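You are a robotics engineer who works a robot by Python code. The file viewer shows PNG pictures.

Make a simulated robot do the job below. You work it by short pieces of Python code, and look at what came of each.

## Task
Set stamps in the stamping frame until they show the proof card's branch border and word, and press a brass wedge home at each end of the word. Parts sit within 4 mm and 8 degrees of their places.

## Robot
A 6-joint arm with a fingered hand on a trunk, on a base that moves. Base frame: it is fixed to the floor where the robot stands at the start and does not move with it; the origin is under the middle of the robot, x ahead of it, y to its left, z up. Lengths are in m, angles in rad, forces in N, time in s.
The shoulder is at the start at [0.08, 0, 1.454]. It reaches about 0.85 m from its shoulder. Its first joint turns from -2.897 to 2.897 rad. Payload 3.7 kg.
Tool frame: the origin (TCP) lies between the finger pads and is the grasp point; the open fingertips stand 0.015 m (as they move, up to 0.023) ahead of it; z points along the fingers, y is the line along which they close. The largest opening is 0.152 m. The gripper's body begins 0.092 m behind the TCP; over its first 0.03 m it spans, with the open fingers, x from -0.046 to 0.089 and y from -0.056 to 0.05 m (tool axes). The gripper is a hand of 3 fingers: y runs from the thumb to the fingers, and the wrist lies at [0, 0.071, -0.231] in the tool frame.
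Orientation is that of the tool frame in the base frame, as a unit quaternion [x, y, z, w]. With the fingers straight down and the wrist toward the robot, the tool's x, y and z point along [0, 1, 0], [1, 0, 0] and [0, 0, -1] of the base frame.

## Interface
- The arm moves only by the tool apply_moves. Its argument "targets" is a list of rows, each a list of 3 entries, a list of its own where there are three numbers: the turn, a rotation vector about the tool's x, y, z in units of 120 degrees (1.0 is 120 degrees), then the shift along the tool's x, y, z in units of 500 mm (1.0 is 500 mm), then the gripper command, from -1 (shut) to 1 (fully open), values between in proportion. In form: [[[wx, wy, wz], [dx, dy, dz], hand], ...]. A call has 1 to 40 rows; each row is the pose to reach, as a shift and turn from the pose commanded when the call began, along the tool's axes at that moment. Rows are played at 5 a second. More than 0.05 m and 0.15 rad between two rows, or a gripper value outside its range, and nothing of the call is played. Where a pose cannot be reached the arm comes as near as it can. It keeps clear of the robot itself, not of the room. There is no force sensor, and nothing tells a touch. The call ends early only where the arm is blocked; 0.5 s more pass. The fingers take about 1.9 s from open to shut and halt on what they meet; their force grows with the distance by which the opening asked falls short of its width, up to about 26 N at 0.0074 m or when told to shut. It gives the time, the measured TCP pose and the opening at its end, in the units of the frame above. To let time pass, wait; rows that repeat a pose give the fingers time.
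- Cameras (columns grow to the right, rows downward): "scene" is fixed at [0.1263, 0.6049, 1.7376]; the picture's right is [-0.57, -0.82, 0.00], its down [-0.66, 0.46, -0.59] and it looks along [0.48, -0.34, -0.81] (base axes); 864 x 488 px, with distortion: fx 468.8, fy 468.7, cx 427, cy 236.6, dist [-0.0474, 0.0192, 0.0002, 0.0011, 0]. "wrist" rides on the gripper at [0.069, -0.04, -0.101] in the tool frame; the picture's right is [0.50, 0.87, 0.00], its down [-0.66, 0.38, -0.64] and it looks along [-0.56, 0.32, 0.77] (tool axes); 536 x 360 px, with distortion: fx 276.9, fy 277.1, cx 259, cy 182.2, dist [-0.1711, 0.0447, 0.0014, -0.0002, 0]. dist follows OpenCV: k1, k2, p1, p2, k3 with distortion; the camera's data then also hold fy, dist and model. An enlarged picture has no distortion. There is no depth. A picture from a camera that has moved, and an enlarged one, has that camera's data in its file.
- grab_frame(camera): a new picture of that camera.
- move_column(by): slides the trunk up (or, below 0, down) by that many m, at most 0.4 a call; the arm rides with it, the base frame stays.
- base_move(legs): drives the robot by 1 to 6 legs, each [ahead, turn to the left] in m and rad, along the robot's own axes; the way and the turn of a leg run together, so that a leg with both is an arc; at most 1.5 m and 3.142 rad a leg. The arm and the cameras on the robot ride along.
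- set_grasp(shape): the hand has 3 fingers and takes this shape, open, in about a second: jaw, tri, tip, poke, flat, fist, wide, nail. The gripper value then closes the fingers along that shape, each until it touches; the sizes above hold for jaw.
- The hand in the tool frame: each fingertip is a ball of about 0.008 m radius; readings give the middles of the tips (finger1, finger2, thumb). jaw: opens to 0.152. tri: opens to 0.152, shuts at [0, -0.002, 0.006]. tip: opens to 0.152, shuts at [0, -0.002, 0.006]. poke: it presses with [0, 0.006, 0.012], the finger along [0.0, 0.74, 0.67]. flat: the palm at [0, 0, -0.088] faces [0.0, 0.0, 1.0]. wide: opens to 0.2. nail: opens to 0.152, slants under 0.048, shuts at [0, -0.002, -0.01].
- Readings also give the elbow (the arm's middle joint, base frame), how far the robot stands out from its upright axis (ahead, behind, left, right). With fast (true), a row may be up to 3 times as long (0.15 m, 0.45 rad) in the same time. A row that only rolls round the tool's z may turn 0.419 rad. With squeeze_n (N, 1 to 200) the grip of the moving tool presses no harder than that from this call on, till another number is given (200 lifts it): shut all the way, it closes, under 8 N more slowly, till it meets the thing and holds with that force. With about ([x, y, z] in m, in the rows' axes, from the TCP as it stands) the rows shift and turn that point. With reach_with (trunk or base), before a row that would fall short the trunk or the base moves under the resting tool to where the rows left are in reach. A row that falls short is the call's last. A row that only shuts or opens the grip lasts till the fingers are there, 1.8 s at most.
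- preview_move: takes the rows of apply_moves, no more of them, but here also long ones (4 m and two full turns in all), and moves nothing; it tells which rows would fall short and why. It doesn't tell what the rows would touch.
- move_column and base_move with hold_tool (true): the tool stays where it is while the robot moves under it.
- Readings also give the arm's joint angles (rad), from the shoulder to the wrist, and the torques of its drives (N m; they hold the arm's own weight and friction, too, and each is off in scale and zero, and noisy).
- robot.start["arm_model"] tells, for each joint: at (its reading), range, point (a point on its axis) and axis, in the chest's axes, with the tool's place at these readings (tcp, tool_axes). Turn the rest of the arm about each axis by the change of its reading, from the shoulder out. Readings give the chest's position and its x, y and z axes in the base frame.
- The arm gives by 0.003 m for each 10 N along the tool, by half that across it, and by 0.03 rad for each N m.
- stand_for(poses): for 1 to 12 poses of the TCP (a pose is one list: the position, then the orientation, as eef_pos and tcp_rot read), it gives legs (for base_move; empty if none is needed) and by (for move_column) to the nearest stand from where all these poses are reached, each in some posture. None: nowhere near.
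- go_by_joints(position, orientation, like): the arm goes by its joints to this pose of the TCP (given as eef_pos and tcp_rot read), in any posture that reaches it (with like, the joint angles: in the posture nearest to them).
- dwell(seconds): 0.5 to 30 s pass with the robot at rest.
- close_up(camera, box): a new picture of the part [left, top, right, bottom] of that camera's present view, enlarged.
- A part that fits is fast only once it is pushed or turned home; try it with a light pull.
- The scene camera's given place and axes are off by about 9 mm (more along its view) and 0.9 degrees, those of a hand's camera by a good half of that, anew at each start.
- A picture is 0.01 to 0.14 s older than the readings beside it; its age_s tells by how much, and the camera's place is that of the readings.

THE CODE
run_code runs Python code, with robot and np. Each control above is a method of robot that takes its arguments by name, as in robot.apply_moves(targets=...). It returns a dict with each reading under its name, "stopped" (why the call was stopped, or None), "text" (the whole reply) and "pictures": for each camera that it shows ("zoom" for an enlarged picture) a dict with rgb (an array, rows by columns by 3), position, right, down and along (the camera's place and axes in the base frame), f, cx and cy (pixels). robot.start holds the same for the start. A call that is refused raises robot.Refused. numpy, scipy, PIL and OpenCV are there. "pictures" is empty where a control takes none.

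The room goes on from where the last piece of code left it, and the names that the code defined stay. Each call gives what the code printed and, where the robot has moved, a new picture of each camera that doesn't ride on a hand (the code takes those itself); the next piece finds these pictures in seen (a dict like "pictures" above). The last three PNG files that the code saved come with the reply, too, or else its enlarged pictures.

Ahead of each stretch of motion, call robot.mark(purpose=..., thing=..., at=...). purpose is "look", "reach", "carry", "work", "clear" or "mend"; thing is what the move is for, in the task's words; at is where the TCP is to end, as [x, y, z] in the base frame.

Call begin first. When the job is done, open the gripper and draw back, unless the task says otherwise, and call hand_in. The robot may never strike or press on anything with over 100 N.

Request:
begin()

```text
The code runs in /workdir/runs/start0.
clock: 0.0
eef_pos: [0.1822, 0.4653, 1.0072]
tcp_rot: [0.707, 0.707, -0.001, 0.0]
grip_width: 0.1521
shape: jaw
fingertips: [[0.0737, 0.0422, 0.006], [-0.0737, 0.0413, 0.0055], [-0.0002, -0.0846, 0.0063]]
joint angles: [-1.215, 0.649, 0.0, 1.182, 0.723, -1.998, 1.468]
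joint torques: [0.56, 10.32, -1.14, 3.64, 0.23, -0.01, 0.1]
elbow: [0.1622, 0.2194, 1.2023]
trunk travel left (down, up): [-0.814, 0.026]
robot x, y, heading: [-0.0003, 0.0017, 0.001]
stands out: [0.308, 0.268, 0.561, 0.304]
chest position: [0.0005, -0.0009, 1.4538]
chest axes: [[1.0, 0.0, 0.0], [0.0, 1.0, -0.0002], [0.0, 0.0002, 1.0]]
at 0 s; pictures: scene
```

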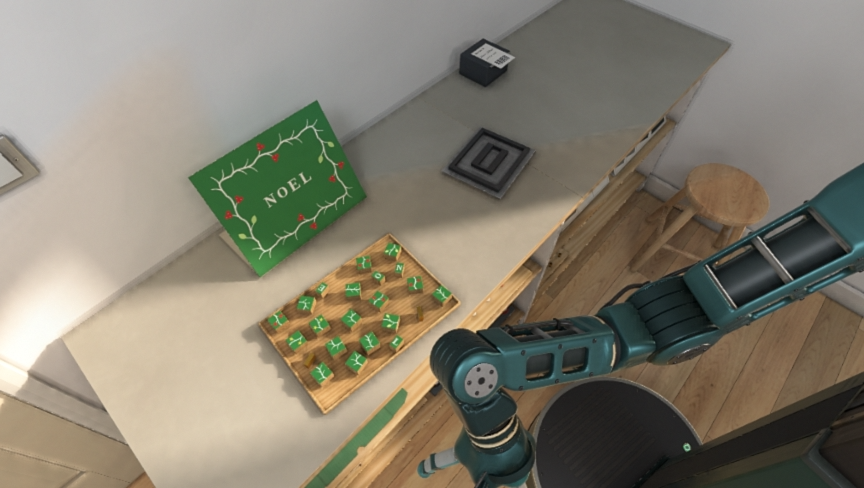

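```python
import numpy as np, cv2
from PIL import Image
print(robot.start.keys())
print(robot.start['text'] if 'text' in robot.start else '')
for k,v in robot.start['pictures']['scene'].items():
    if k!='rgb': print(k,v)
def save(p,name):
    Image.fromarray(p['rgb'] if isinstance(p,dict) else p).save(name)
Z={}
for n,b in dict(card=[180,90,380,290],tray=[250,220,470,420],frame=[430,115,550,210]).items():
    r=robot.close_up(camera='scene',box=b)
    Z[n]=r['pictures']['zoom']; save(Z[n],n+'.png')
    print({k:v for k,v in Z[n].items() if k!='rgb'},Z[n]['rgb'].shape)
print(robot.start['arm_model'])
```

```text
dict_keys(['stopped', 'text', 'clock', 'eef_pos', 'tcp_rot', 'grip_width', 'shape', 'fingertips', 'joint angles', 'joint torques', 'elbow', 'trunk travel left (down, up)', 'robot x, y, heading', 'stands out', 'chest position', 'chest axes', 'pictures', 'arm_model'])
clock: 0.0
eef_pos: [0.1822, 0.4653, 1.0072]
tcp_rot: [0.707, 0.707, -0.001, 0.0]
grip_width: 0.1521
shape: jaw
fingertips: [[0.0737, 0.0422, 0.006], [-0.0737, 0.0413, 0.0055], [-0.0002, -0.0846, 0.0063]]
joint angles: [-1.215, 0.649, 0.0, 1.182, 0.723, -1.998, 1.468]
joint torques: [0.56, 10.32, -1.14, 3.64, 0.23, -0.01, 0.1]
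elbow: [0.1622, 0.2194, 1.2023]
trunk travel left (down, up): [-0.814, 0.026]
robot x, y, heading: [-0.0003, 0.0017, 0.001]
stands out: [0.308, 0.268, 0.561, 0.304]
chest position: [0.0005, -0.0009, 1.4538]
chest axes: [[1.0, 0.0, 0.0], [0.0, 1.0, -0.0002], [0.0, 0.0002, 1.0]]
position [0.1263 0.6049 1.7376]
right [-0.5743 -0.8187  0.    ]
down [-0.6621  0.4645 -0.5881]
along [ 0.4815 -0.3377 -0.8088]
f 468.8
cx 427.0
cy 236.6
fy 468.7
dist [-0.0474  0.0192  0.0002  0.0011  0.    ]
model radial
age_s 0.095
{'position': array([0.1263, 0.6049, 1.7376]), 'right': array([-0.5743, -0.8187,  0.    ]), 'down': array([-0.6621,  0.4645, -0.5881]), 'along': array([ 0.4815, -0.3377, -0.8088]), 'f': 1121.4, 'cx': 788.9, 'cy': 356.9, 'age_s': 0.095} (486, 864, 3)
{'position': array([0.1263, 0.6049, 1.7376]), 'right': array([-0.5743, -0.8187,  0.    ]), 'down': array([-0.6621,  0.4645, -0.5881]), 'along': array([ 0.4815, -0.3377, -0.8088]), 'f': 1125.2, 'cx': 595.5, 'cy': 40.1, 'age_s': 0.095} (486, 864, 3)
{'position': array([0.1263, 0.6049, 1.7376]), 'right': array([-0.5743, -0.8187,  0.    ]), 'down': array([-0.6621,  0.4645, -0.5881]), 'along': array([ 0.4815, -0.3377, -0.8088]), 'f': 2382.7, 'cx': 110.1, 'cy': 621.7, 'age_s': 0.095} (486, 864, 3)
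{'at': [-1.21405, 0.65014, 0.0, 1.18106, 0.72292, -1.9977, 1.46835], 'range': [[-2.86234, 2.86234], [-1.15192, 2.16421], [0.0, 0.0], [0.03491, 2.56563], [-2.86234, 2.86234], [-2.00713, 0.95993], [-3.00197, 3.00197]], 'point': [[0.08, -0.0002, 0.0983], [0.08, -0.0002, 0.0001], [0.1017, 0.0578, -0.0814], [0.1619, 0.2195, -0.2504], [0.1933, 0.3038, -0.2627], [0.2533, 0.4649, -0.2169], [0.2084, 0.4649, -0.2705]], 'axis': [[0.0, 0.0002, -1.0], [0.9371, -0.3492, -0.0001], [0.0, 0.0, 0.0], [0.9371, -0.3492, -0.0001], [0.3374, 0.9054, 0.2576], [0.7621, -0.1021, -0.6393], [-0.6427, 0.0001, -0.7661]], 'slides': [False, False, False, False, False, False, False], 'tcp': [0.1827, 0.465, -0.4474], 'tool_axes': [[-0.0001, 1.0, 0.0002], [1.0, 0.0001, 0.0002], [0.0002, 0.0002, -1.0]]}
at 0 s; pictures: card.png, tray.png, frame.png
```

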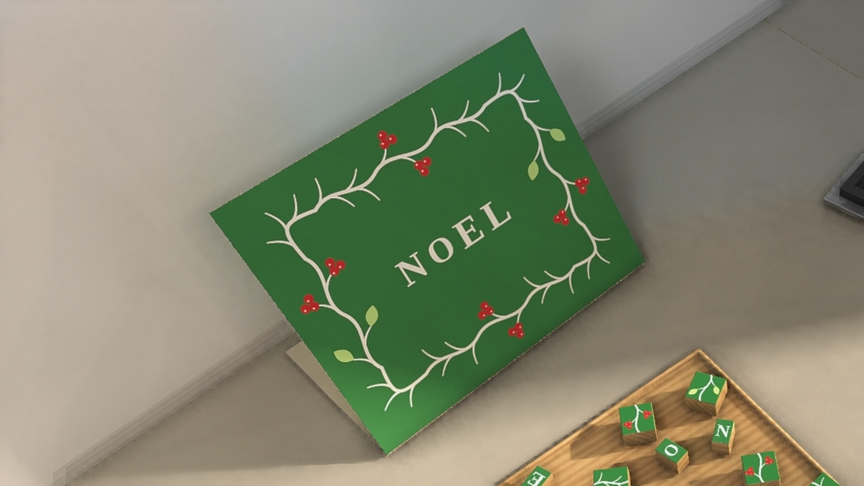

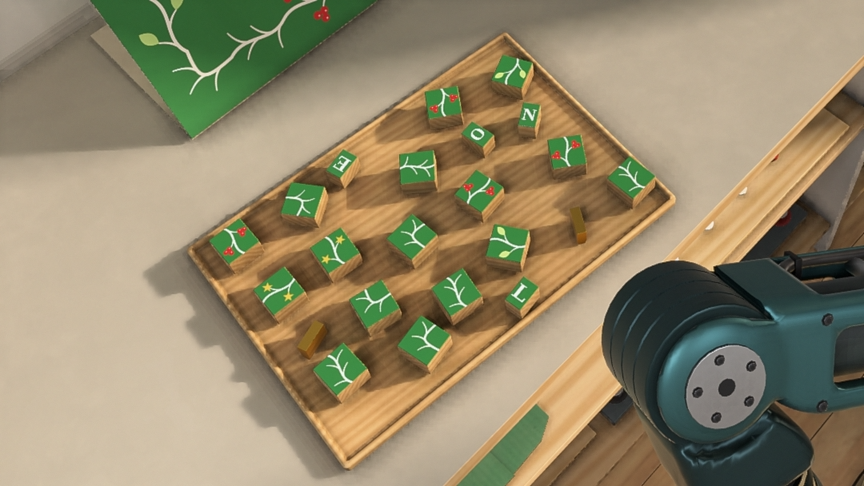

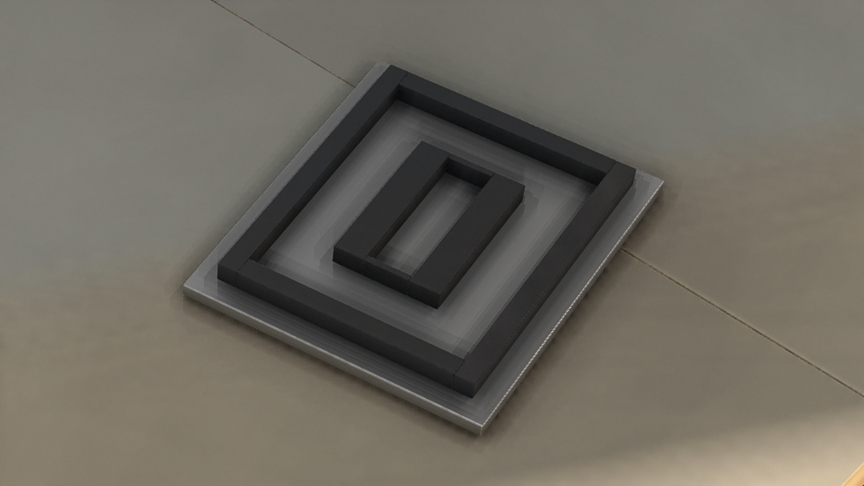

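```python
def zoom(box,cam='scene'):
    return robot.close_up(camera=cam,box=box)['pictures']['zoom']
Z['t1']=zoom([320,225,464,306]);Z['t2']=zoom([255,275,399,356]);Z['t3']=zoom([275,325,419,406]);Z['t4']=zoom([330,275,474,356])
for n in ['t1','t2','t3']: save(Z[n],n+'.png')
```

```text
at 0 s; pictures: t1.png, t2.png, t3.png
```

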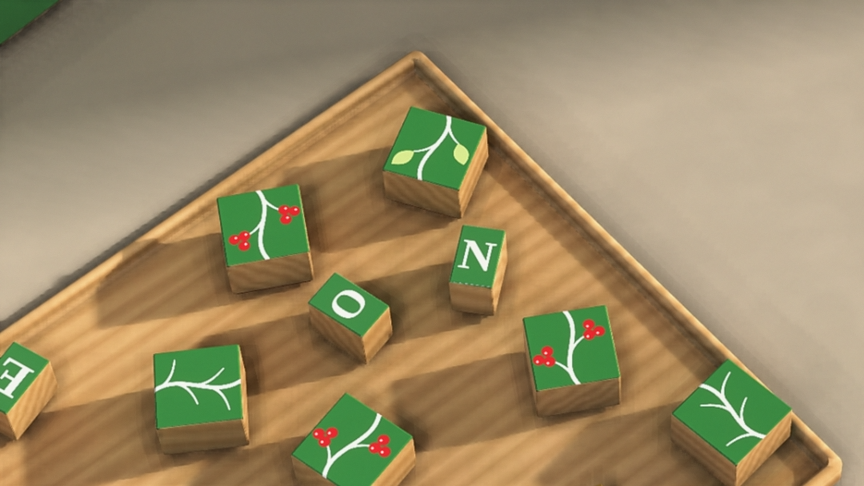

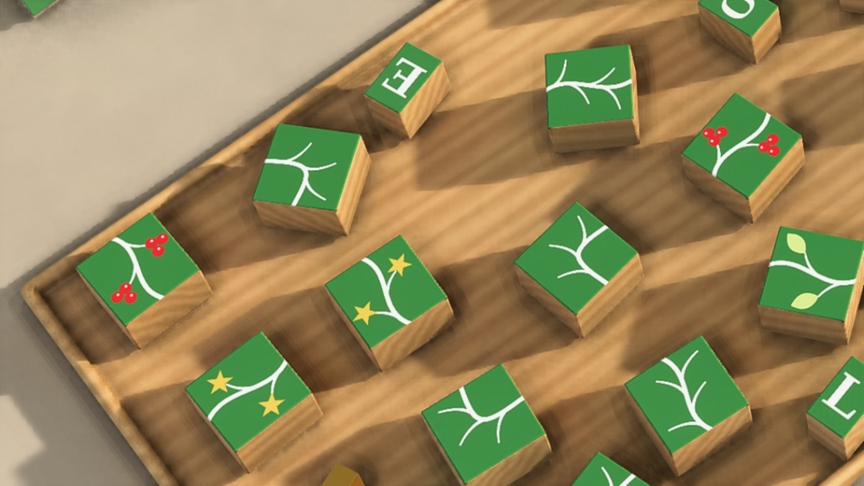

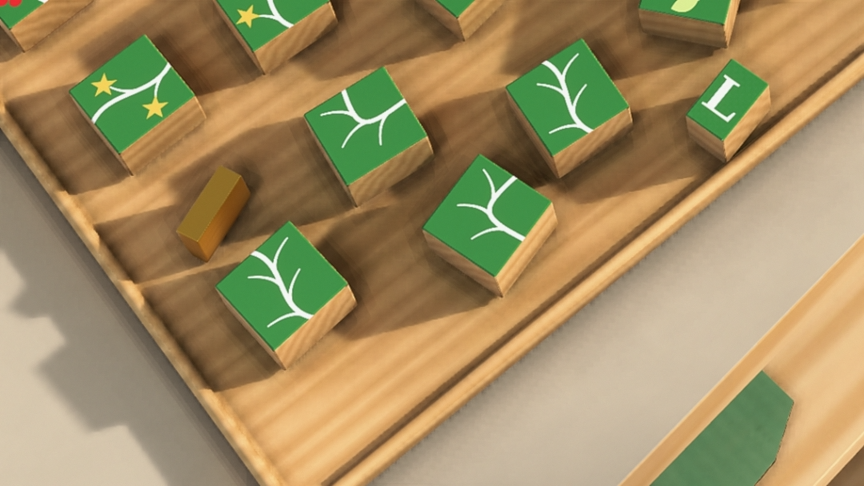

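```python
r=robot.grab_frame(camera='wrist'); W0=r['pictures']['wrist']; save(W0,'w0.png')
print({k:v for k,v in W0.items() if k!='rgb'})
Z['card2']=zoom([180,95,375,280]); 
Z['fr']=zoom([420,120,564,201]); save(Z['t4'],'t4.png')
im=Z['fr']['rgb'].astype(float); im=np.clip((im/255)**0.6*255*1.3,0,255).astype(np.uint8); save(im,'fr.png')
```

```text
{'position': array([0.1433, 0.5351, 1.1067]), 'right': array([0.8666, 0.4991, 0.0019]), 'down': array([ 0.3807, -0.6635,  0.6441]), 'along': array([ 0.3227, -0.5575, -0.7649]), 'f': 276.9, 'cx': 259.0, 'cy': 182.2, 'fy': 277.1, 'dist': array([-0.1711,  0.0447,  0.0014, -0.0002,  0.    ]), 'model': 'radial', 'age_s': 0.087}
at 0 s; pictures: w0.png, t4.png, fr.png
```

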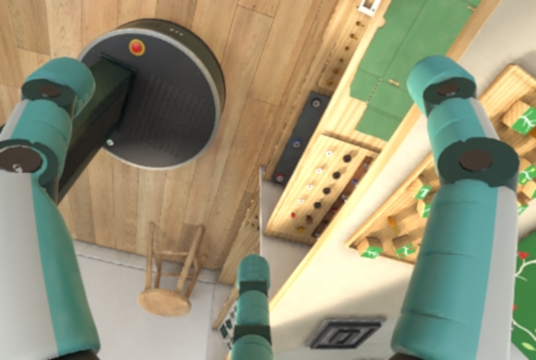

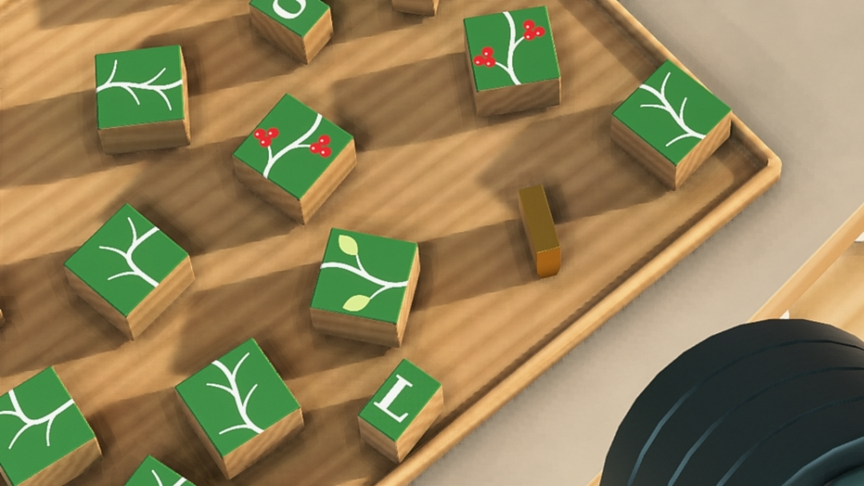

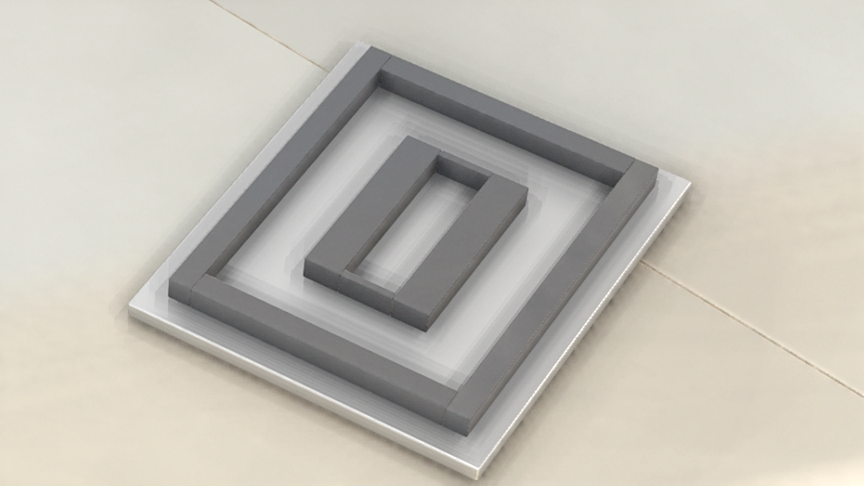

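```python
Z['wf']=zoom([295,295,395,360],'wrist'); save(Z['wf'],'wf.png')
Z['wt']=zoom([335,170,475,270],'wrist'); save(Z['wt'],'wt.png')
Z['wt2']=zoom([440,50,536,220],'wrist'); save(Z['wt2'],'wt2.png')
for n in ['wf','wt','wt2']: print({k:v for k,v in Z[n].items() if k!='rgb'},Z[n]['rgb'].shape)
```

```text
{'position': array([0.1433, 0.5351, 1.1067]), 'right': array([0.8666, 0.4991, 0.0019]), 'down': array([ 0.3807, -0.6635,  0.6441]), 'along': array([ 0.3227, -0.5575, -0.7649]), 'f': 1194.7, 'cx': -141.5, 'cy': -501.2, 'age_s': 0.087} (357, 536, 3)
{'position': array([0.1433, 0.5351, 1.1067]), 'right': array([0.8666, 0.4991, 0.0019]), 'down': array([ 0.3807, -0.6635,  0.6441]), 'along': array([ 0.3227, -0.5575, -0.7649]), 'f': 875.2, 'cx': -241.1, 'cy': 43.9, 'age_s': 0.087} (357, 536, 3)
{'position': array([0.1433, 0.5351, 1.1067]), 'right': array([0.8666, 0.4991, 0.0019]), 'down': array([ 0.3807, -0.6635,  0.6441]), 'along': array([ 0.3227, -0.5575, -0.7649]), 'f': 487.6, 'cx': -52.3, 'cy': 279.9, 'age_s': 0.087} (357, 536, 3)
at 0 s; pictures: wf.png, wt.png, wt2.png
```

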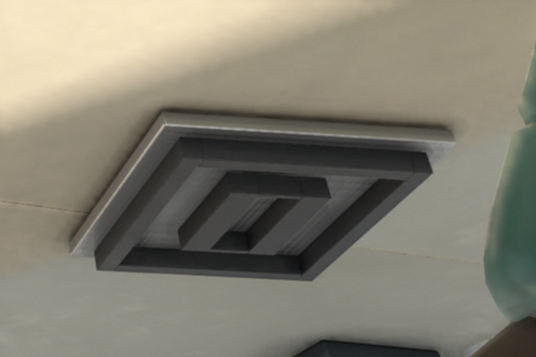

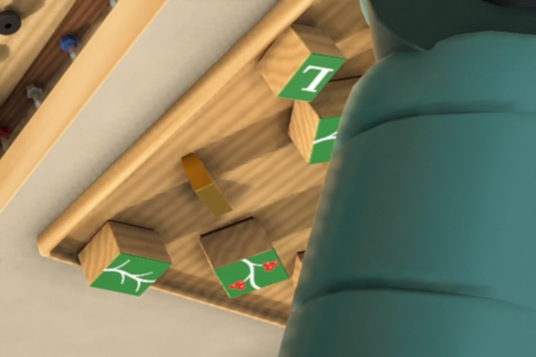

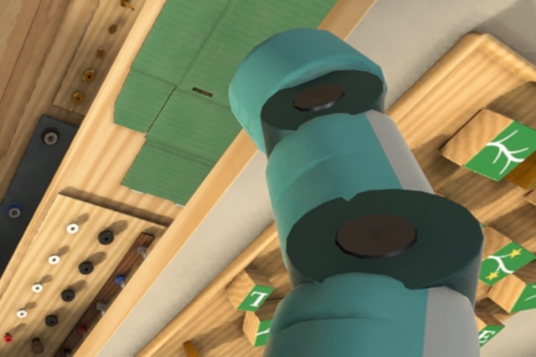

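```python
def ray(p,u,v):
    if 'dist' in p and p['dist'] is not None:
        K=np.array([[p['f'],0,p['cx']],[0,p.get('fy',p['f']),p['cy']],[0,0,1]])
        x,y=cv2.undistortPointsIter(np.array([[[u,v]]],float),K,np.array(p['dist']),None,None,(3,50,1e-9))[0,0]
    else:
        x=(u-p['cx'])/p['f'];y=(v-p['cy'])/p['f']
    d=np.array(p['right'])*x+np.array(p['down'])*y+np.array(p['along'])
    return np.array(p['position']),d/np.linalg.norm(d)
def onz(p,u,v,z):
    o,d=ray(p,u,v); return o+d*(z-o[2])/d[2]
def tri(obs):
    A=np.zeros((3,3));b=np.zeros(3);R=[]
    for p,u,v in obs:
        o,d=ray(p,u,v);M=np.eye(3)-np.outer(d,d);A+=M;b+=M@o;R.append((o,M))
    x=np.linalg.solve(A,b);return x,[np.linalg.norm(M@(x-o)) for o,M in R]
def proj(p,X):
    X=np.asarray(X,float);D=X-np.array(p['position'])
    zc=D@np.array(p['along']);x=D@np.array(p['right'])/zc;y=D@np.array(p['down'])/zc
    if 'dist' in p and p['dist'] is not None:
        k1,k2,p1,p2,k3=p['dist'];r2=x*x+y*y;k=1+k1*r2+k2*r2*r2+k3*r2**3
        x,y=x*k+2*p1*x*y+p2*(r2+2*x*x),y*k+p1*(r2+2*y*y)+2*p2*x*y
    return np.stack([x*p['f']+p['cx'],y*p.get('fy',p['f'])+p['cy']],-1)
np.set_printoptions(precision=4,suppress=True,linewidth=150)
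print('plate',tri([(Z['fr'],478,469),(Z['wf'],163,124)]))
print('plate',tri([(Z['fr'],129,305),(Z['wf'],455,141)]))
print('plate',tri([(Z['fr'],691,183),(Z['wf'],71,254)]))
print('wall',tri([(Z['fr'],468,419),(Z['wf'],183,157)]))
print('wall',tri([(Z['fr'],168,280),(Z['wf'],432,171)]))
print('wall',tri([(Z['fr'],658,168),(Z['wf'],97,269)]))
print('wall',tri([(Z['fr'],372,46),(Z['wf'],311,281)]))
print('L',tri([(Z['t4'],395,399),(Z['wt'],313,77)]))
print('twig',tri([(Z['t4'],672,111),(Z['wt'],130,275)]))
print('berry',tri([(Z['t4'],511,48),(Z['wt'],252,273)]))
print('tray',tri([(Z['t4'],779,160),(Z['wt'],40,245)]))
```

```text
plate (array([ 0.6734, -0.0161,  0.8026]), [np.float64(0.002528594458441027), np.float64(0.0025285944584409466)])
plate (array([0.8435, 0.0516, 0.8022]), [np.float64(0.0012711245687738147), np.float64(0.0012711245687741348)])
plate (array([ 0.7516, -0.2144,  0.8044]), [np.float64(0.002178217530700874), np.float64(0.00217821753070079)])
wall (array([ 0.6906, -0.0227,  0.8156]), [np.float64(0.002448036320679488), np.float64(0.002448036320679618)])
wall (array([0.8359, 0.0349, 0.8151]), [np.float64(0.0017551349834064982), np.float64(0.0017551349834066489)])
wall (array([ 0.7596, -0.1977,  0.817 ]), [np.float64(0.002312420374145611), np.float64(0.0023124203741457473)])
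wall (array([ 0.9042, -0.1407,  0.8176]), [np.float64(0.002075832118136728), np.float64(0.0020758321181367843)])
L (array([0.4891, 0.4308, 0.818 ]), [np.float64(0.00020369030969256694), np.float64(0.00020369030969233758)])
twig (array([0.5247, 0.2842, 0.8203]), [np.float64(0.00040705079185186907), np.float64(0.0004070507918517742)])
berry (array([0.5819, 0.3184, 0.82  ]), [np.float64(3.935416482906827e-05), np.float64(3.935416482922247e-05)])
tray (array([0.4974, 0.2528, 0.7899]), [np.float64(0.000332177819276528), np.float64(0.000332177819276453)])
at 0 s; pictures: none, as the robot has not moved
```

```python
def topdown(ps,x0,x1,y0,y1,z,res=0.0005,grid=0.02,gamma=1):
    # picture: up=+x, left=+y
    H=int(round((x1-x0)/res));Wd=int(round((y1-y0)/res))
    xs=x1-(np.arange(H)+.5)*res; ys=y1-(np.arange(Wd)+.5)*res
    X=np.stack(list(np.meshgrid(xs,ys,indexing='ij'))+[np.full((H,Wd),z)],-1)
    out=np.zeros((H,Wd,3),np.uint8)
    for p in ps:
        uv=proj(p,X).astype(np.float32); h,w=p['rgb'].shape[:2]
        m=(uv[...,0]>1)&(uv[...,0]<w-2)&(uv[...,1]>1)&(uv[...,1]<h-2)
        im=cv2.remap(p['rgb'],uv[...,0],uv[...,1],cv2.INTER_CUBIC); out[m]=im[m]
    if gamma!=1: out=(255*(out/255)**gamma).astype(np.uint8)
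    if grid:
        for x in np.arange(np.ceil(x0/grid)*grid,x1,grid):
            r=int((x1-x)/res); cv2.line(out,(0,r),(8,r),(255,255,0),1); cv2.putText(out,'%.2f'%x,(10,r+4),0,0.35,(255,255,0),1)
        for y in np.arange(np.ceil(y0/grid)*grid,y1,grid):
            c=int((y1-y)/res); cv2.line(out,(c,0),(c,8),(255,255,0),1); cv2.putText(out,'%.2f'%y,(c-14,20),0,0.35,(255,255,0),1)
    return out
save(topdown([Z['tray'],Z['t4'],Z['t3'],Z['t2'],Z['t1']],0.42,0.78,0.22,0.72,0.82,res=0.0005),'top.png')
save(topdown([Z['fr']],0.64,0.94,-0.24,0.08,0.816,res=0.0004,gamma=0.6),'topf.png')
src=np.float32([[210,213],[525,27],[646,263],[388,455]]); dst=np.float32([[0,0],[900,0],[900,750],[0,750]])
Z['c3']=zoom([185,95,370,280])
cw=[onz(Z['card'],u,v,0) for u,v in src]
s2=np.float32([proj(Z['c3'],c) for c in cw])
save(cv2.warpPerspective(Z['card']['rgb'],cv2.getPerspectiveTransform(src,dst),(900,750),flags=cv2.INTER_CUBIC),'cardr.png')
```

```text
at 0 s; pictures: top.png, topf.png, cardr.png
```

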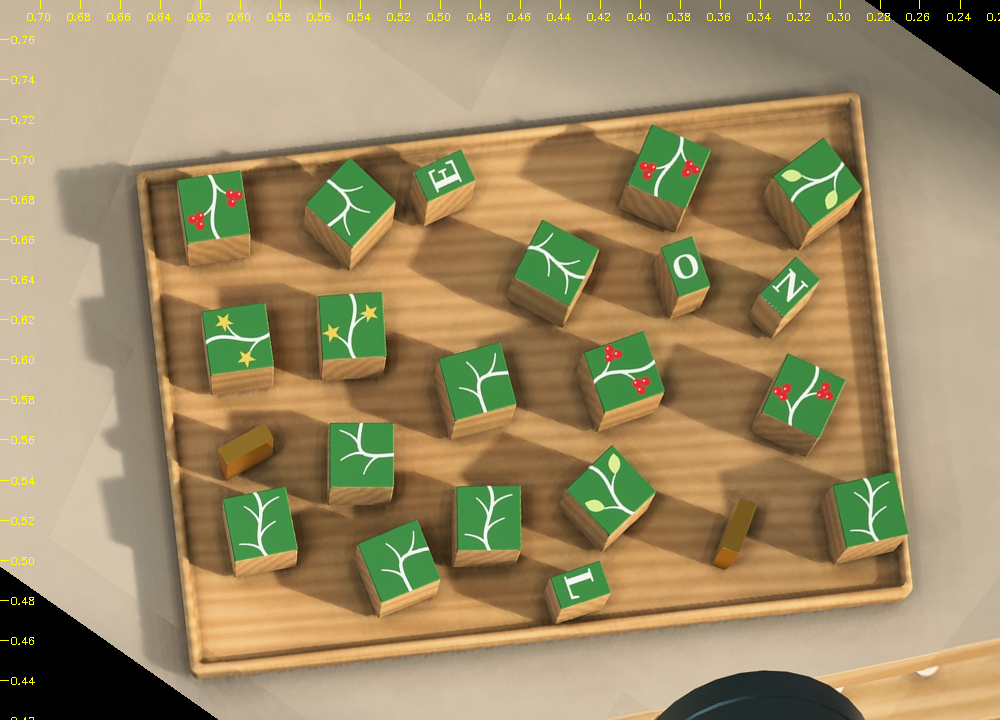

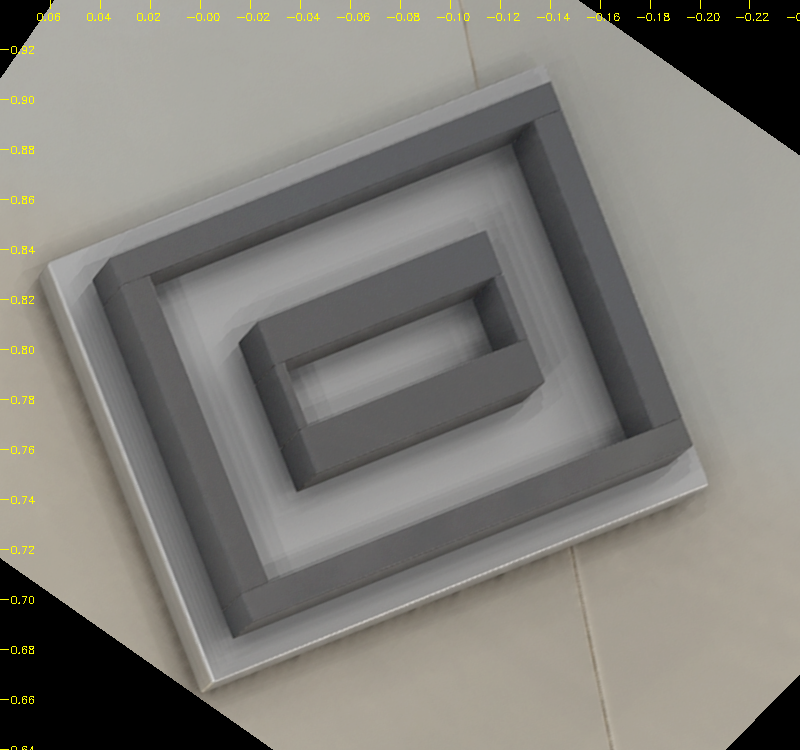

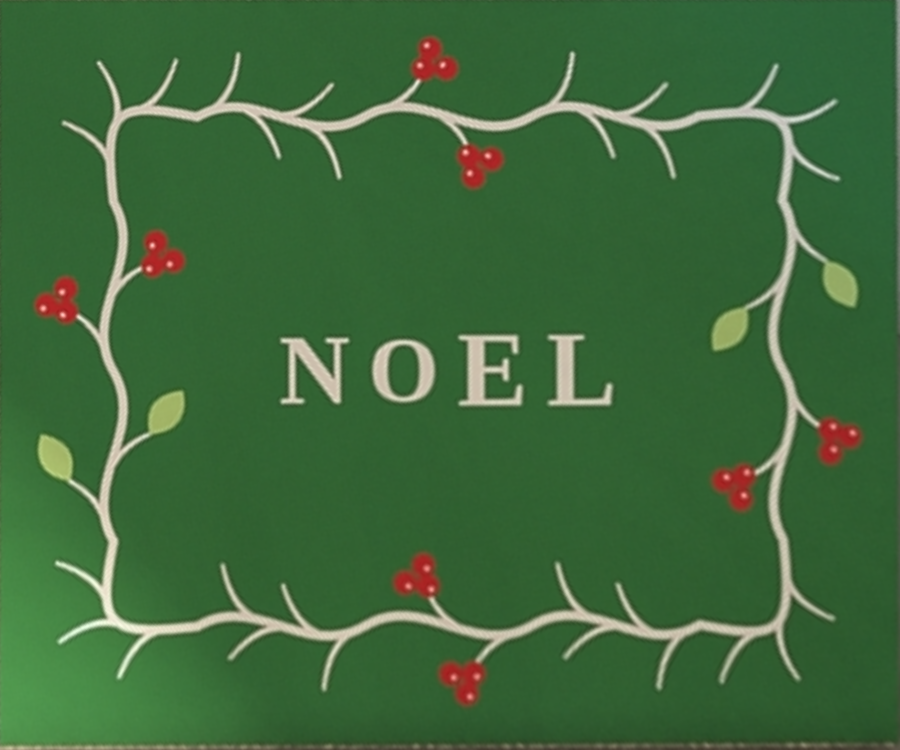

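```python
S0=robot.start['pictures']['scene']
save(topdown([S0],0.0,1.3,-0.9,1.0,0.79,res=0.002,grid=0.1),'top.png')
Z['hand']=zoom([400,320,560,488]); save(Z['hand'],'hand.png')
Z['base']=zoom([440,150,864,488]); save(Z['base'],'base.png')
for uv in [(305,484),(400,385),(520,262),(600,185),(730,42)]: print(uv,onz(S0,*uv,0.79))
```

```text
(305, 484) [0.3613 0.7126 0.79  ]
(400, 385) [0.4157 0.4693 0.79  ]
(520, 262) [0.4999 0.0694 0.79  ]
(600, 185) [ 0.5618 -0.2781  0.79  ]
(730, 42) [ 0.7762 -1.215   0.79  ]
at 0 s; pictures: top.png, hand.png, base.png
```

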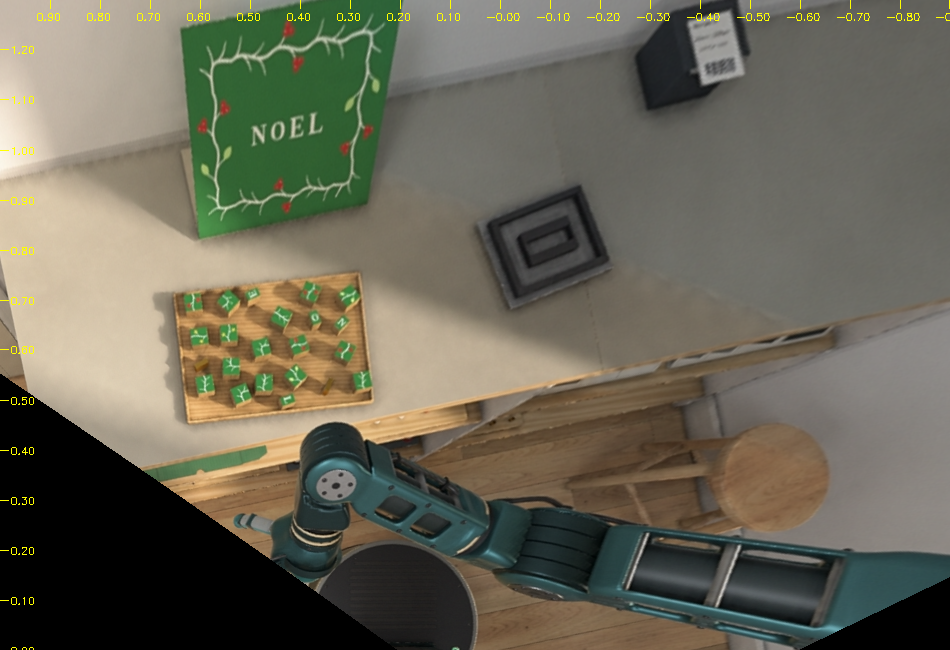

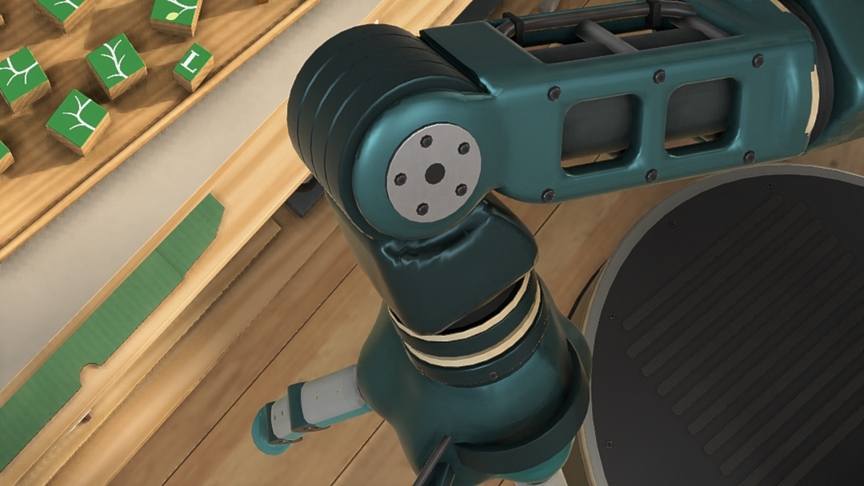

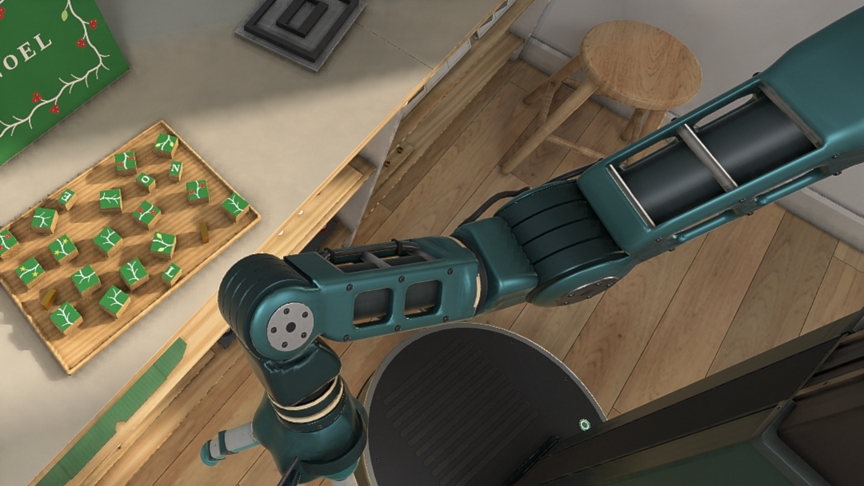

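```python
from scipy.spatial.transform import Rotation as Rot
from scipy.optimize import least_squares
AM=robot.start['arm_model']
AT=np.array(AM['at']);PT=np.array(AM['point']);AX=np.array(AM['axis']);RG=np.array(AM['range'])
T0=np.eye(4);T0[:3,:3]=Rot.from_matrix(np.array(AM['tool_axes']).T).as_matrix();T0[:3,3]=AM['tcp']
JI=[0,1,3,4,5,6]
def fk(q,allp=False):
    T=np.eye(4);P=[]
    for k,i in enumerate(JI):
        P.append(T[:3,:3]@PT[i]+T[:3,3])
        a=AX[i]/np.linalg.norm(AX[i]);R=cv2.Rodrigues(a*(q[k]-AT[i]))[0]
        M=np.eye(4);M[:3,:3]=R;M[:3,3]=PT[i]-R@PT[i];T=T@M
    return (T@T0,P) if allp else T@T0
def Rdown(psi):
    # psi: heading of tool -y (thumb side) in base frame; 0 = wrist toward robot
    y=-np.array([np.cos(psi),np.sin(psi),0]);z=np.array([0,0,-1.]);return np.stack([np.cross(y,z),y,z],1)
WR=T0[:3,:3].T@(PT[5]-T0[:3,3]);print('wrist in tool',WR)
L1=np.linalg.norm(PT[3]-PT[1]);L2=np.linalg.norm(PT[5]-PT[3]);print(L1,L2)
for q3 in [0.035,0.2,0.4,0.8,1.18]:
    q=AT[JI].copy();q[2]=q3;T,P=fk(q,True);print(q3,np.linalg.norm(P[4]-P[1]))
T,P=fk(np.zeros(6),True);print(T,np.array(P))
T,P=fk(np.array([0,np.pi/2,0,0,0,0]),True);print(T,np.array(P))
T,P=fk(np.array([0,1,1,0,-1,0]),True);print(T,np.array(P))
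def pose(p,psi): return list(p)+list(Rot.from_matrix(Rdown(psi)).as_quat())
print(robot.stand_for(poses=[pose([0.68,0.615,0.82],0.7),pose([0.87,-0.125,0.82],-0.3)]))
```

```text
wrist in tool [-0.0001  0.0706 -0.2305]
0.3431121536757333 0.264002594684219
0.035 0.6041219191483771
0.2 0.6070213488658592
0.4 0.6050943355441083
0.8 0.5834983147509331
1.18 0.5418445905287114
[[-0.0001  0.7661  0.6428  0.1738]
 [ 1.     -0.0001  0.0003  0.    ]
 [ 0.0003  0.6428 -0.7661 -0.8249]
 [ 0.      0.      0.      1.    ]] [[ 0.08   -0.0002  0.0983]
 [ 0.08   -0.0002  0.0001]
 [ 0.1149 -0.0002 -0.3412]
 [ 0.0799 -0.0001 -0.425 ]
 [ 0.0798 -0.0001 -0.6029]
 [ 0.0798 -0.0001 -0.6728]]
[[-0.0001 -0.6428  0.7661  0.9049]
 [ 1.     -0.0002 -0.     -0.0002]
 [ 0.0002  0.7661  0.6428  0.0939]
 [ 0.      0.      0.      1.    ]] [[ 0.08   -0.0002  0.0983]
 [ 0.08   -0.0002  0.0001]
 [ 0.4213 -0.0002  0.035 ]
 [ 0.5051 -0.0002 -0.    ]
 [ 0.683  -0.0002 -0.0001]
 [ 0.7529 -0.0002 -0.0001]]
[[-0.0001 -0.127   0.9919  0.8762]
 [ 1.     -0.0002  0.0001 -0.0001]
 [ 0.0002  0.9919  0.127  -0.1188]
 [ 0.      0.      0.      1.    ]] [[ 0.08   -0.0002  0.0983]
 [ 0.08   -0.0002  0.0001]
 [ 0.3861 -0.0002 -0.1549]
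 [ 0.4768 -0.0002 -0.1519]
 [ 0.6386 -0.0002 -0.078 ]
 [ 0.6975 -0.0002 -0.1157]]
{'stopped': None, 'text': 'legs: None\nby: None', 'legs': None, 'by': None, 'pictures': {}}
at 0 s; pictures: scene
```

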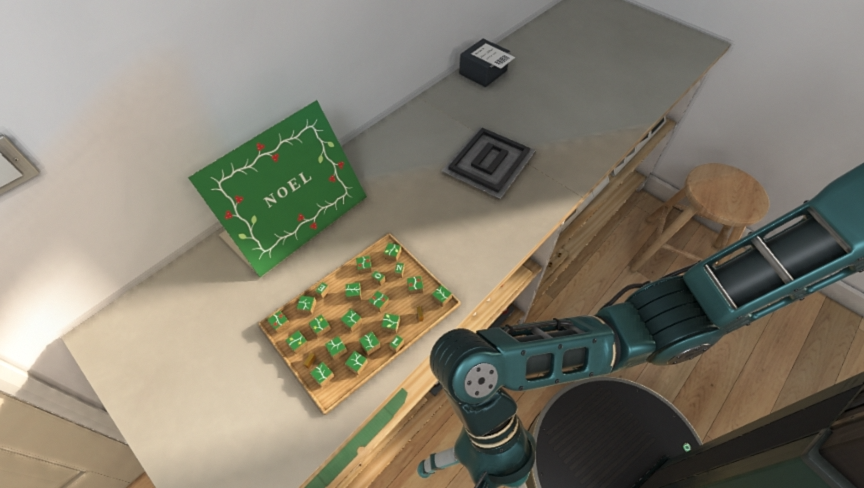

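```python
Z['ws']=zoom([215,120,375,300],'wrist'); save(Z['ws'],'ws.png')
Z['ss']=zoom([440,230,600,400]); save(Z['ss'],'ss.png')
Z['wb']=zoom([60,5,240,180],'wrist'); save(Z['wb'],'wb.png')
for z in [0.15,0.2,0.25,0.3]:
    P=np.array([onz(Z['base'],u,v,z) for u,v in [(364,420),(385,362),(420,335),(470,322),(530,338),(580,380),(606,417),(370,470)]])
    A=np.c_[2*P[:,:2],np.ones(len(P))];s=np.linalg.lstsq(A,(P[:,:2]**2).sum(1),rcond=None)[0];print(z,s[:2],np.sqrt(s[2]+s[0]**2+s[1]**2))
def height(p,top,bot,z):
    a=onz(p,*top,z);f=lambda h:proj(p,a-[0,0,h[0]])-np.array(bot);r=least_squares(f,[0.02]);return r.x,r.fun
print('stamp',height(Z['t4'],(297,199),(303,223),0.82),height(Z['t3'],(277,346),(284,369),0.82),height(Z['t1'],(229,266),(232,293),0.82))
print('letter',height(Z['t4'],(394,441),(398,463),0.82),height(Z['t1'],(362,338),(366,363),0.82))
print('wall',height(Z['fr'],(168,280),(169,297),0.816),height(Z['fr'],(427,314),(425,331),0.816),height(Z['fr'],(304,259),(304,276),0.816))
```

```text
0.15 [-0.0018 -0.0549] 0.2800621173586511
0.2 [ 0.0023 -0.0341] 0.2712418188779679
0.25 [ 0.0063 -0.0133] 0.2624215203972847
0.3 [0.0103 0.0074] 0.2536012219166015
stamp (array([0.0195]), array([-1.8334,  0.3266])) (array([0.0211]), array([ 4.2618, -2.3626])) (array([0.0194]), array([ 2.7606, -0.62  ]))
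letter (array([0.0198]), array([-1.1028,  0.1528])) (array([0.0188]), array([-0.1925,  0.0305]))
wall (array([0.011]), array([-1.9815, -0.1013])) (array([0.011]), array([-0.7927, -0.1262])) (array([0.0109]), array([-1.8874, -0.1997]))
at 0 s; pictures: ws.png, ss.png, wb.png
```

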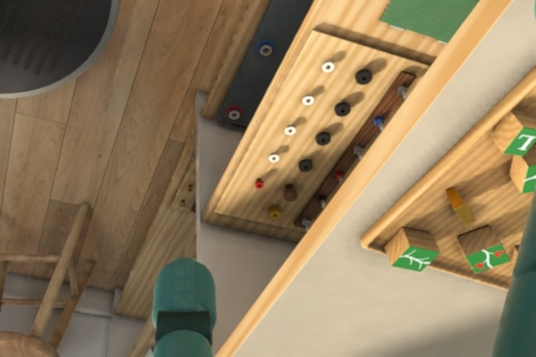

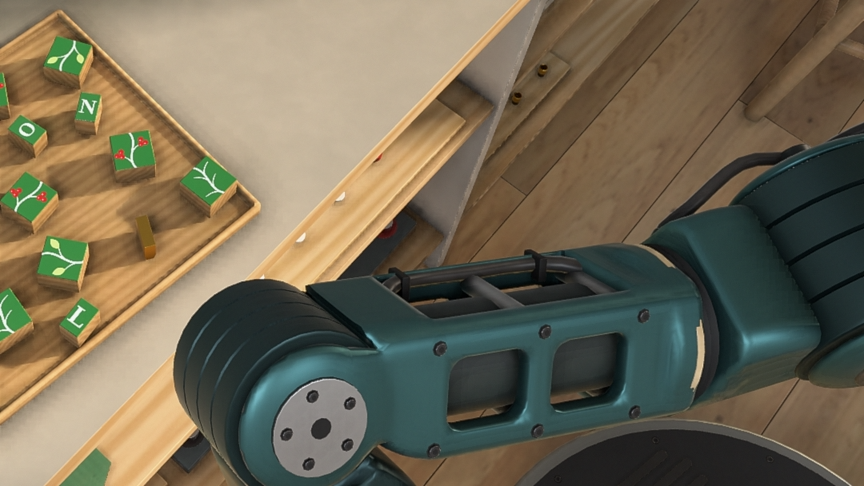

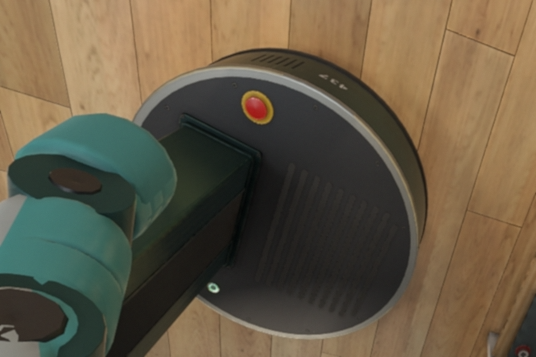

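```python
th=np.radians(12.2);U=np.array([np.cos(th),np.sin(th),0])
for a,b in [((492,104),(204,220)),((443,237),(201,116)),((516,97),(184,203)),((464,120),(216,210))]:
    x,e=tri([(Z['ss'],*a),(Z['ws'],*b)]);print(x,e[0],x@U)
print('edge',[onz(Z['ss'],u,v,0.79)@U for u,v in [(530,2),(440,90),(260,275),(50,484)]])
# segment stamp tops
res=0.00025;X1,Y1=0.76,0.68
TD=topdown([Z['tray'],Z['t4'],Z['t3'],Z['t2'],Z['t1']],0.44,X1,0.24,Y1,0.82,res=res,grid=0)
from scipy import ndimage as ndi
def greenmask(im):
    f=im.astype(int);return (f[...,1]>f[...,0]+18)&(f[...,1]>f[...,2]+18)
m=ndi.binary_closing(greenmask(TD),np.ones((13,13)));m=ndi.binary_fill_holes(m)
lab,n=ndi.label(m);ST=[]
for i in range(1,n+1):
    pts=np.argwhere(lab==i)
    if len(pts)<3000: continue
    (cr,cc),(a,b),ang=cv2.minAreaRect(pts.astype(np.float32))
    ST.append(dict(x=X1-(cr+.5)*res,y=Y1-(cc+.5)*res,a=a*res,b=b*res,ang=ang))
tiles=[]
for k,s in enumerate(ST):
    print(k,'%.4f %.4f %.1f %.1f ang %.1f'%(s['x'],s['y'],s['a']*1e3,s['b']*1e3,s['ang']))
    M=cv2.getRotationMatrix2D(((Y1-s['y'])/res,(X1-s['x'])/res),-s['ang'],1.3);M[:,2]+=np.array([100,100])-[(Y1-s['y'])/res,(X1-s['x'])/res]
    t=cv2.warpAffine(TD,M,(200,200),flags=cv2.INTER_CUBIC);cv2.putText(t,'%d: %.0f'%(k,s['ang']),(2,14),0,0.5,(255,255,0),2);tiles.append(t)
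while len(tiles)%5: tiles.append(np.zeros_like(t))
save(np.vstack([np.hstack(tiles[i:i+5]) for i in range(0,len(tiles),5)]),'tiles.png')
```

```text
[ 0.5926 -0.1971  0.4057] 0.0030106652104854043 0.5375723999743394
[ 0.5884 -0.1926  0.0707] 0.004126428324725152 0.5343808277783422
[ 0.6319 -0.3365  0.2376] 0.013493214921572568 0.5465615999730602
[ 0.5931 -0.1509  0.4124] 0.0026906341550562885 0.5478500758881673
edge [np.float64(0.4935728135577519), np.float64(0.49743404728297186), np.float64(0.49925741277932995), np.float64(0.5043962458536351)]
0 0.6967 0.3855 32.2 32.3 ang 66.8
1 0.6889 0.3112 32.0 32.5 ang 36.9
2 0.6921 0.4977 16.9 26.4 ang 24.8
3 0.6788 0.5445 32.2 32.4 ang 46.8
4 0.6767 0.6131 32.2 32.2 ang 8.7
5 0.6486 0.4420 32.1 32.5 ang 62.3
6 0.6466 0.3771 26.4 17.1 ang 20.0
7 0.6365 0.3250 16.8 26.4 ang 45.5
8 0.6170 0.5438 32.0 32.1 ang 3.8
9 0.6106 0.6011 32.1 32.2 ang 8.0
10 0.5941 0.4078 32.0 32.2 ang 19.3
11 0.5894 0.4811 32.1 32.3 ang 14.9
12 0.5821 0.3182 32.0 32.1 ang 65.2
13 0.5525 0.5391 31.7 32.0 ang 0.0
14 0.5348 0.4144 32.1 32.1 ang 43.4
15 0.5252 0.2847 32.1 32.1 ang 12.6
16 0.5210 0.4755 32.1 32.2 ang 0.6
17 0.5180 0.5899 32.1 32.1 ang 11.1
18 0.4995 0.5203 32.3 32.4 ang 22.1
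19 0.4874 0.4297 17.0 26.4 ang 18.7
at 0 s; pictures: tiles.png
```

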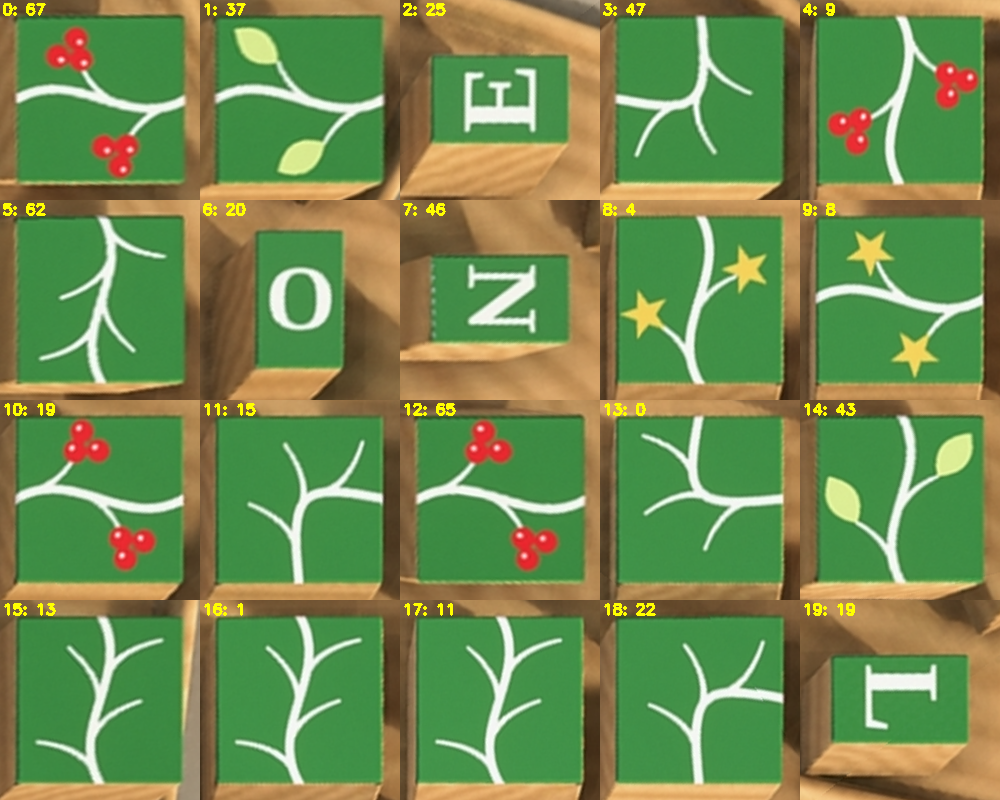

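```python
V=np.array([-np.sin(th),np.cos(th),0])
A7=T0[:3,:3].T@(-AX[6]/np.linalg.norm(AX[6]))*-1  # last axis in tool frame, toward the hand
print(A7)
def armcheck(p,psi,sh,R=None):
    R=Rdown(psi) if R is None else R
    w=np.array(p)+R@WR;d=w-sh;D=np.linalg.norm(d)
    if D>L1+L2-1e-4: return D,999,0,0,0
    hd=np.arctan2(d[1],d[0]);el=np.arcsin(d[2]/D)
    a=np.arccos((L1**2+D**2-L2**2)/(2*L1*D));e=np.array([np.cos(hd),np.sin(hd),0])
    E=sh+L1*(e*np.cos(el-a)+np.array([0,0,np.sin(el-a)]));f=(w-E)/L2
    # forearm roll axis differs from elbow->wrist line by the elbow offset
    fa=np.arcsin(f[2])+0.0
    a7=R@A7;f=e*np.cos(fa-0.0)+np.array([0,0,np.sin(fa)])
    return D,np.degrees(np.arccos(f@a7)),E[2],np.degrees(hd),np.degrees(fa)
print(armcheck([0.1827,0.465,1.0064],np.pi,np.array([0.08,0,1.4538])), np.degrees(1.9977), np.degrees(np.arcsin(0.2576)))
```

```text
[ 0.     -0.6429  0.766 ]
(np.float64(0.5415430777303374), np.float64(108.69201822433963), np.float64(1.203196656634737), np.float64(69.5527252514533), np.float64(7.331475279099046)) 114.45977873328455 14.927702158618215
at 0 s; pictures: none, as the robot has not moved
```

```python
def armcheck(p,psi,sh,R=None):
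    R=Rdown(psi) if R is None else R
    w=np.array(p)+R@WR;d=w-sh;D=np.linalg.norm(d)
    if D>L1+L2-1e-4: return D,999,0,0,0
    hd=np.arctan2(d[1],d[0]);el=np.arcsin(d[2]/D)
    a=np.arccos((L1**2+D**2-L2**2)/(2*L1*D));e=np.array([np.cos(hd),np.sin(hd),0])
    E=sh+L1*(e*np.cos(el-a)+np.array([0,0,np.sin(el-a)]));f=(w-E)/L2
    fa=np.arctan2(f[2],f@e)+np.radians(7.6)
    a7=R@A7;f=e*np.cos(fa)+np.array([0,0,np.sin(fa)])
    return D,np.degrees(np.arccos(f@a7)),E[2],np.degrees(hd),np.degrees(fa)
print(armcheck([0.1827,0.465,1.0064],np.pi,np.array([0.08,0,1.4538])))
def ok(p,psi,sh):
    for z in (0.82,0.87):
        D,b,ez,_,_=armcheck([p[0],p[1],z],np.radians(psi),sh)
        if D>0.597 or b>111 or ez<0.9: return False
    return True
def rng(p,sh):
    a=[s for s in range(-180,200,2) if ok(p,s,sh)]
    if not a: return None
    g=[[a[0],a[0]]]
    for s in a[1:]:
        if s-g[-1][1]==2: g[-1][1]=s
        else: g.append([s,s])
    return g
FC=np.array([0.797,-0.080]);PH=21.
def cell(c,r,FC=FC,PH=PH,pitch=0.033):
    a=np.radians(PH);return FC+pitch*(r*np.array([np.cos(a),np.sin(a)])+c*np.array([np.sin(a),-np.cos(a)]))
for v in [-0.2,-0.1,0,0.06,0.15]:
  for zs in [1.12,1.2,1.28]:
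    sh=U*0.30+V*v+[0,0,zs]
    print('v',v,'z',zs,'| BL,TL,TR,BR',[rng(cell(c,r),sh) for c,r in [(-2,-1.5),(-2,1.5),(2,1.5),(2,-1.5)]],'| 4,17,16,15,1',[rng([ST[k]['x'],ST[k]['y']],sh) for k in (4,17,16,15,1)])
```

```text
(np.float64(0.5415430777303374), np.float64(114.47860681012156), np.float64(1.203196656634737), np.float64(69.5527252514533), np.float64(14.931475279099041))
v -0.2 z 1.12 | BL,TL,TR,BR [None, None, [[-56, -40], [42, 58]], None] | 4,17,16,15,1 [None, None, [[24, 122]], None, [[-24, 128]]]
v -0.2 z 1.2 | BL,TL,TR,BR [None, [[-54, 84]], [[-78, 80]], [[-52, -38], [32, 44]]] | 4,17,16,15,1 [None, None, [[40, 106]], [[12, 120]], [[-44, 146]]]
v -0.2 z 1.28 | BL,TL,TR,BR [[[-54, 82]], [[-76, 106]], [[-100, 102]], [[-78, 72]]] | 4,17,16,15,1 [None, None, None, [[-14, 144]], [[-22, 124]]]
v -0.1 z 1.12 | BL,TL,TR,BR [None, None, [[-80, 62]], None] | 4,17,16,15,1 [None, [[48, 96]], [[2, 60], [76, 134]], None, None]
v -0.1 z 1.2 | BL,TL,TR,BR [None, [[-66, 74]], [[-102, 84]], [[-76, 46]]] | 4,17,16,15,1 [None, None, [[-20, 156]], None, [[-28, 114]]]
v -0.1 z 1.28 | BL,TL,TR,BR [[[-70, 70]], [[-88, 96]], [[-88, 70]], [[-98, 68]]] | 4,17,16,15,1 [None, None, [[-18, 154]], [[-8, 122]], [[-50, 136]]]
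v 0 z 1.12 | BL,TL,TR,BR [None, [[-64, -50], [36, 50]], [[-96, 60]], [[-80, -68], [18, 32]]] | 4,17,16,15,1 [None, [[-12, 146]], None, None, None]
v 0 z 1.2 | BL,TL,TR,BR [[[-62, -40], [14, 36]], [[-86, 72]], [[-82, 46]], [[-104, 54]]] | 4,17,16,15,1 [None, [[-24, 156]], [[2, 120]], None, [[-26, 90]]]
v 0 z 1.28 | BL,TL,TR,BR [[[-90, 64]], [[-110, 96]], [[-56, 20]], [[-128, 78]]] | 4,17,16,15,1 [None, [[-2, 134]], [[-20, 144]], [[-12, 100]], [[-50, 114]]]
v 0.06 z 1.12 | BL,TL,TR,BR [None, [[-80, 56]], [[-72, 26]], [[-106, 46]]] | 4,17,16,15,1 [[[-2, 104]], [[10, 14], [112, 116]], None, None, None]
v 0.06 z 1.2 | BL,TL,TR,BR [[[-80, 40]], [[-102, 76]], [[-54, 10]], [[-122, 64]]] | 4,17,16,15,1 [[[12, 90]], [[-14, 140]], None, None, [[-26, 6], [44, 76]]]
v 0.06 z 1.28 | BL,TL,TR,BR [[[-102, 64]], [[-96, 72]], None, [[-100, 42]]] | 4,17,16,15,1 [None, [[-38, 164]], [[-16, 128]], [[-18, 86]], [[-52, 102]]]
v 0.15 z 1.12 | BL,TL,TR,BR [[[-82, -74], [20, 26]], [[-104, 62]], None, [[-88, 16]]] | 4,17,16,15,1 [[[-40, 128]], None, None, None, None]
v 0.15 z 1.2 | BL,TL,TR,BR [[[-106, 50]], [[-92, 50]], None, [[-72, 2]]] | 4,17,16,15,1 [[[-40, 130]], [[2, 110]], None, None, [[-34, -22], [50, 60]]]
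v 0.15 z 1.28 | BL,TL,TR,BR [[[-130, 74]], [[-68, 26]], None, None] | 4,17,16,15,1 [[[-18, 108]], [[-24, 136]], [[-18, 108]], [[-34, 66]], [[-62, 88]]]
at 0 s; pictures: none, as the robot has not moved
```

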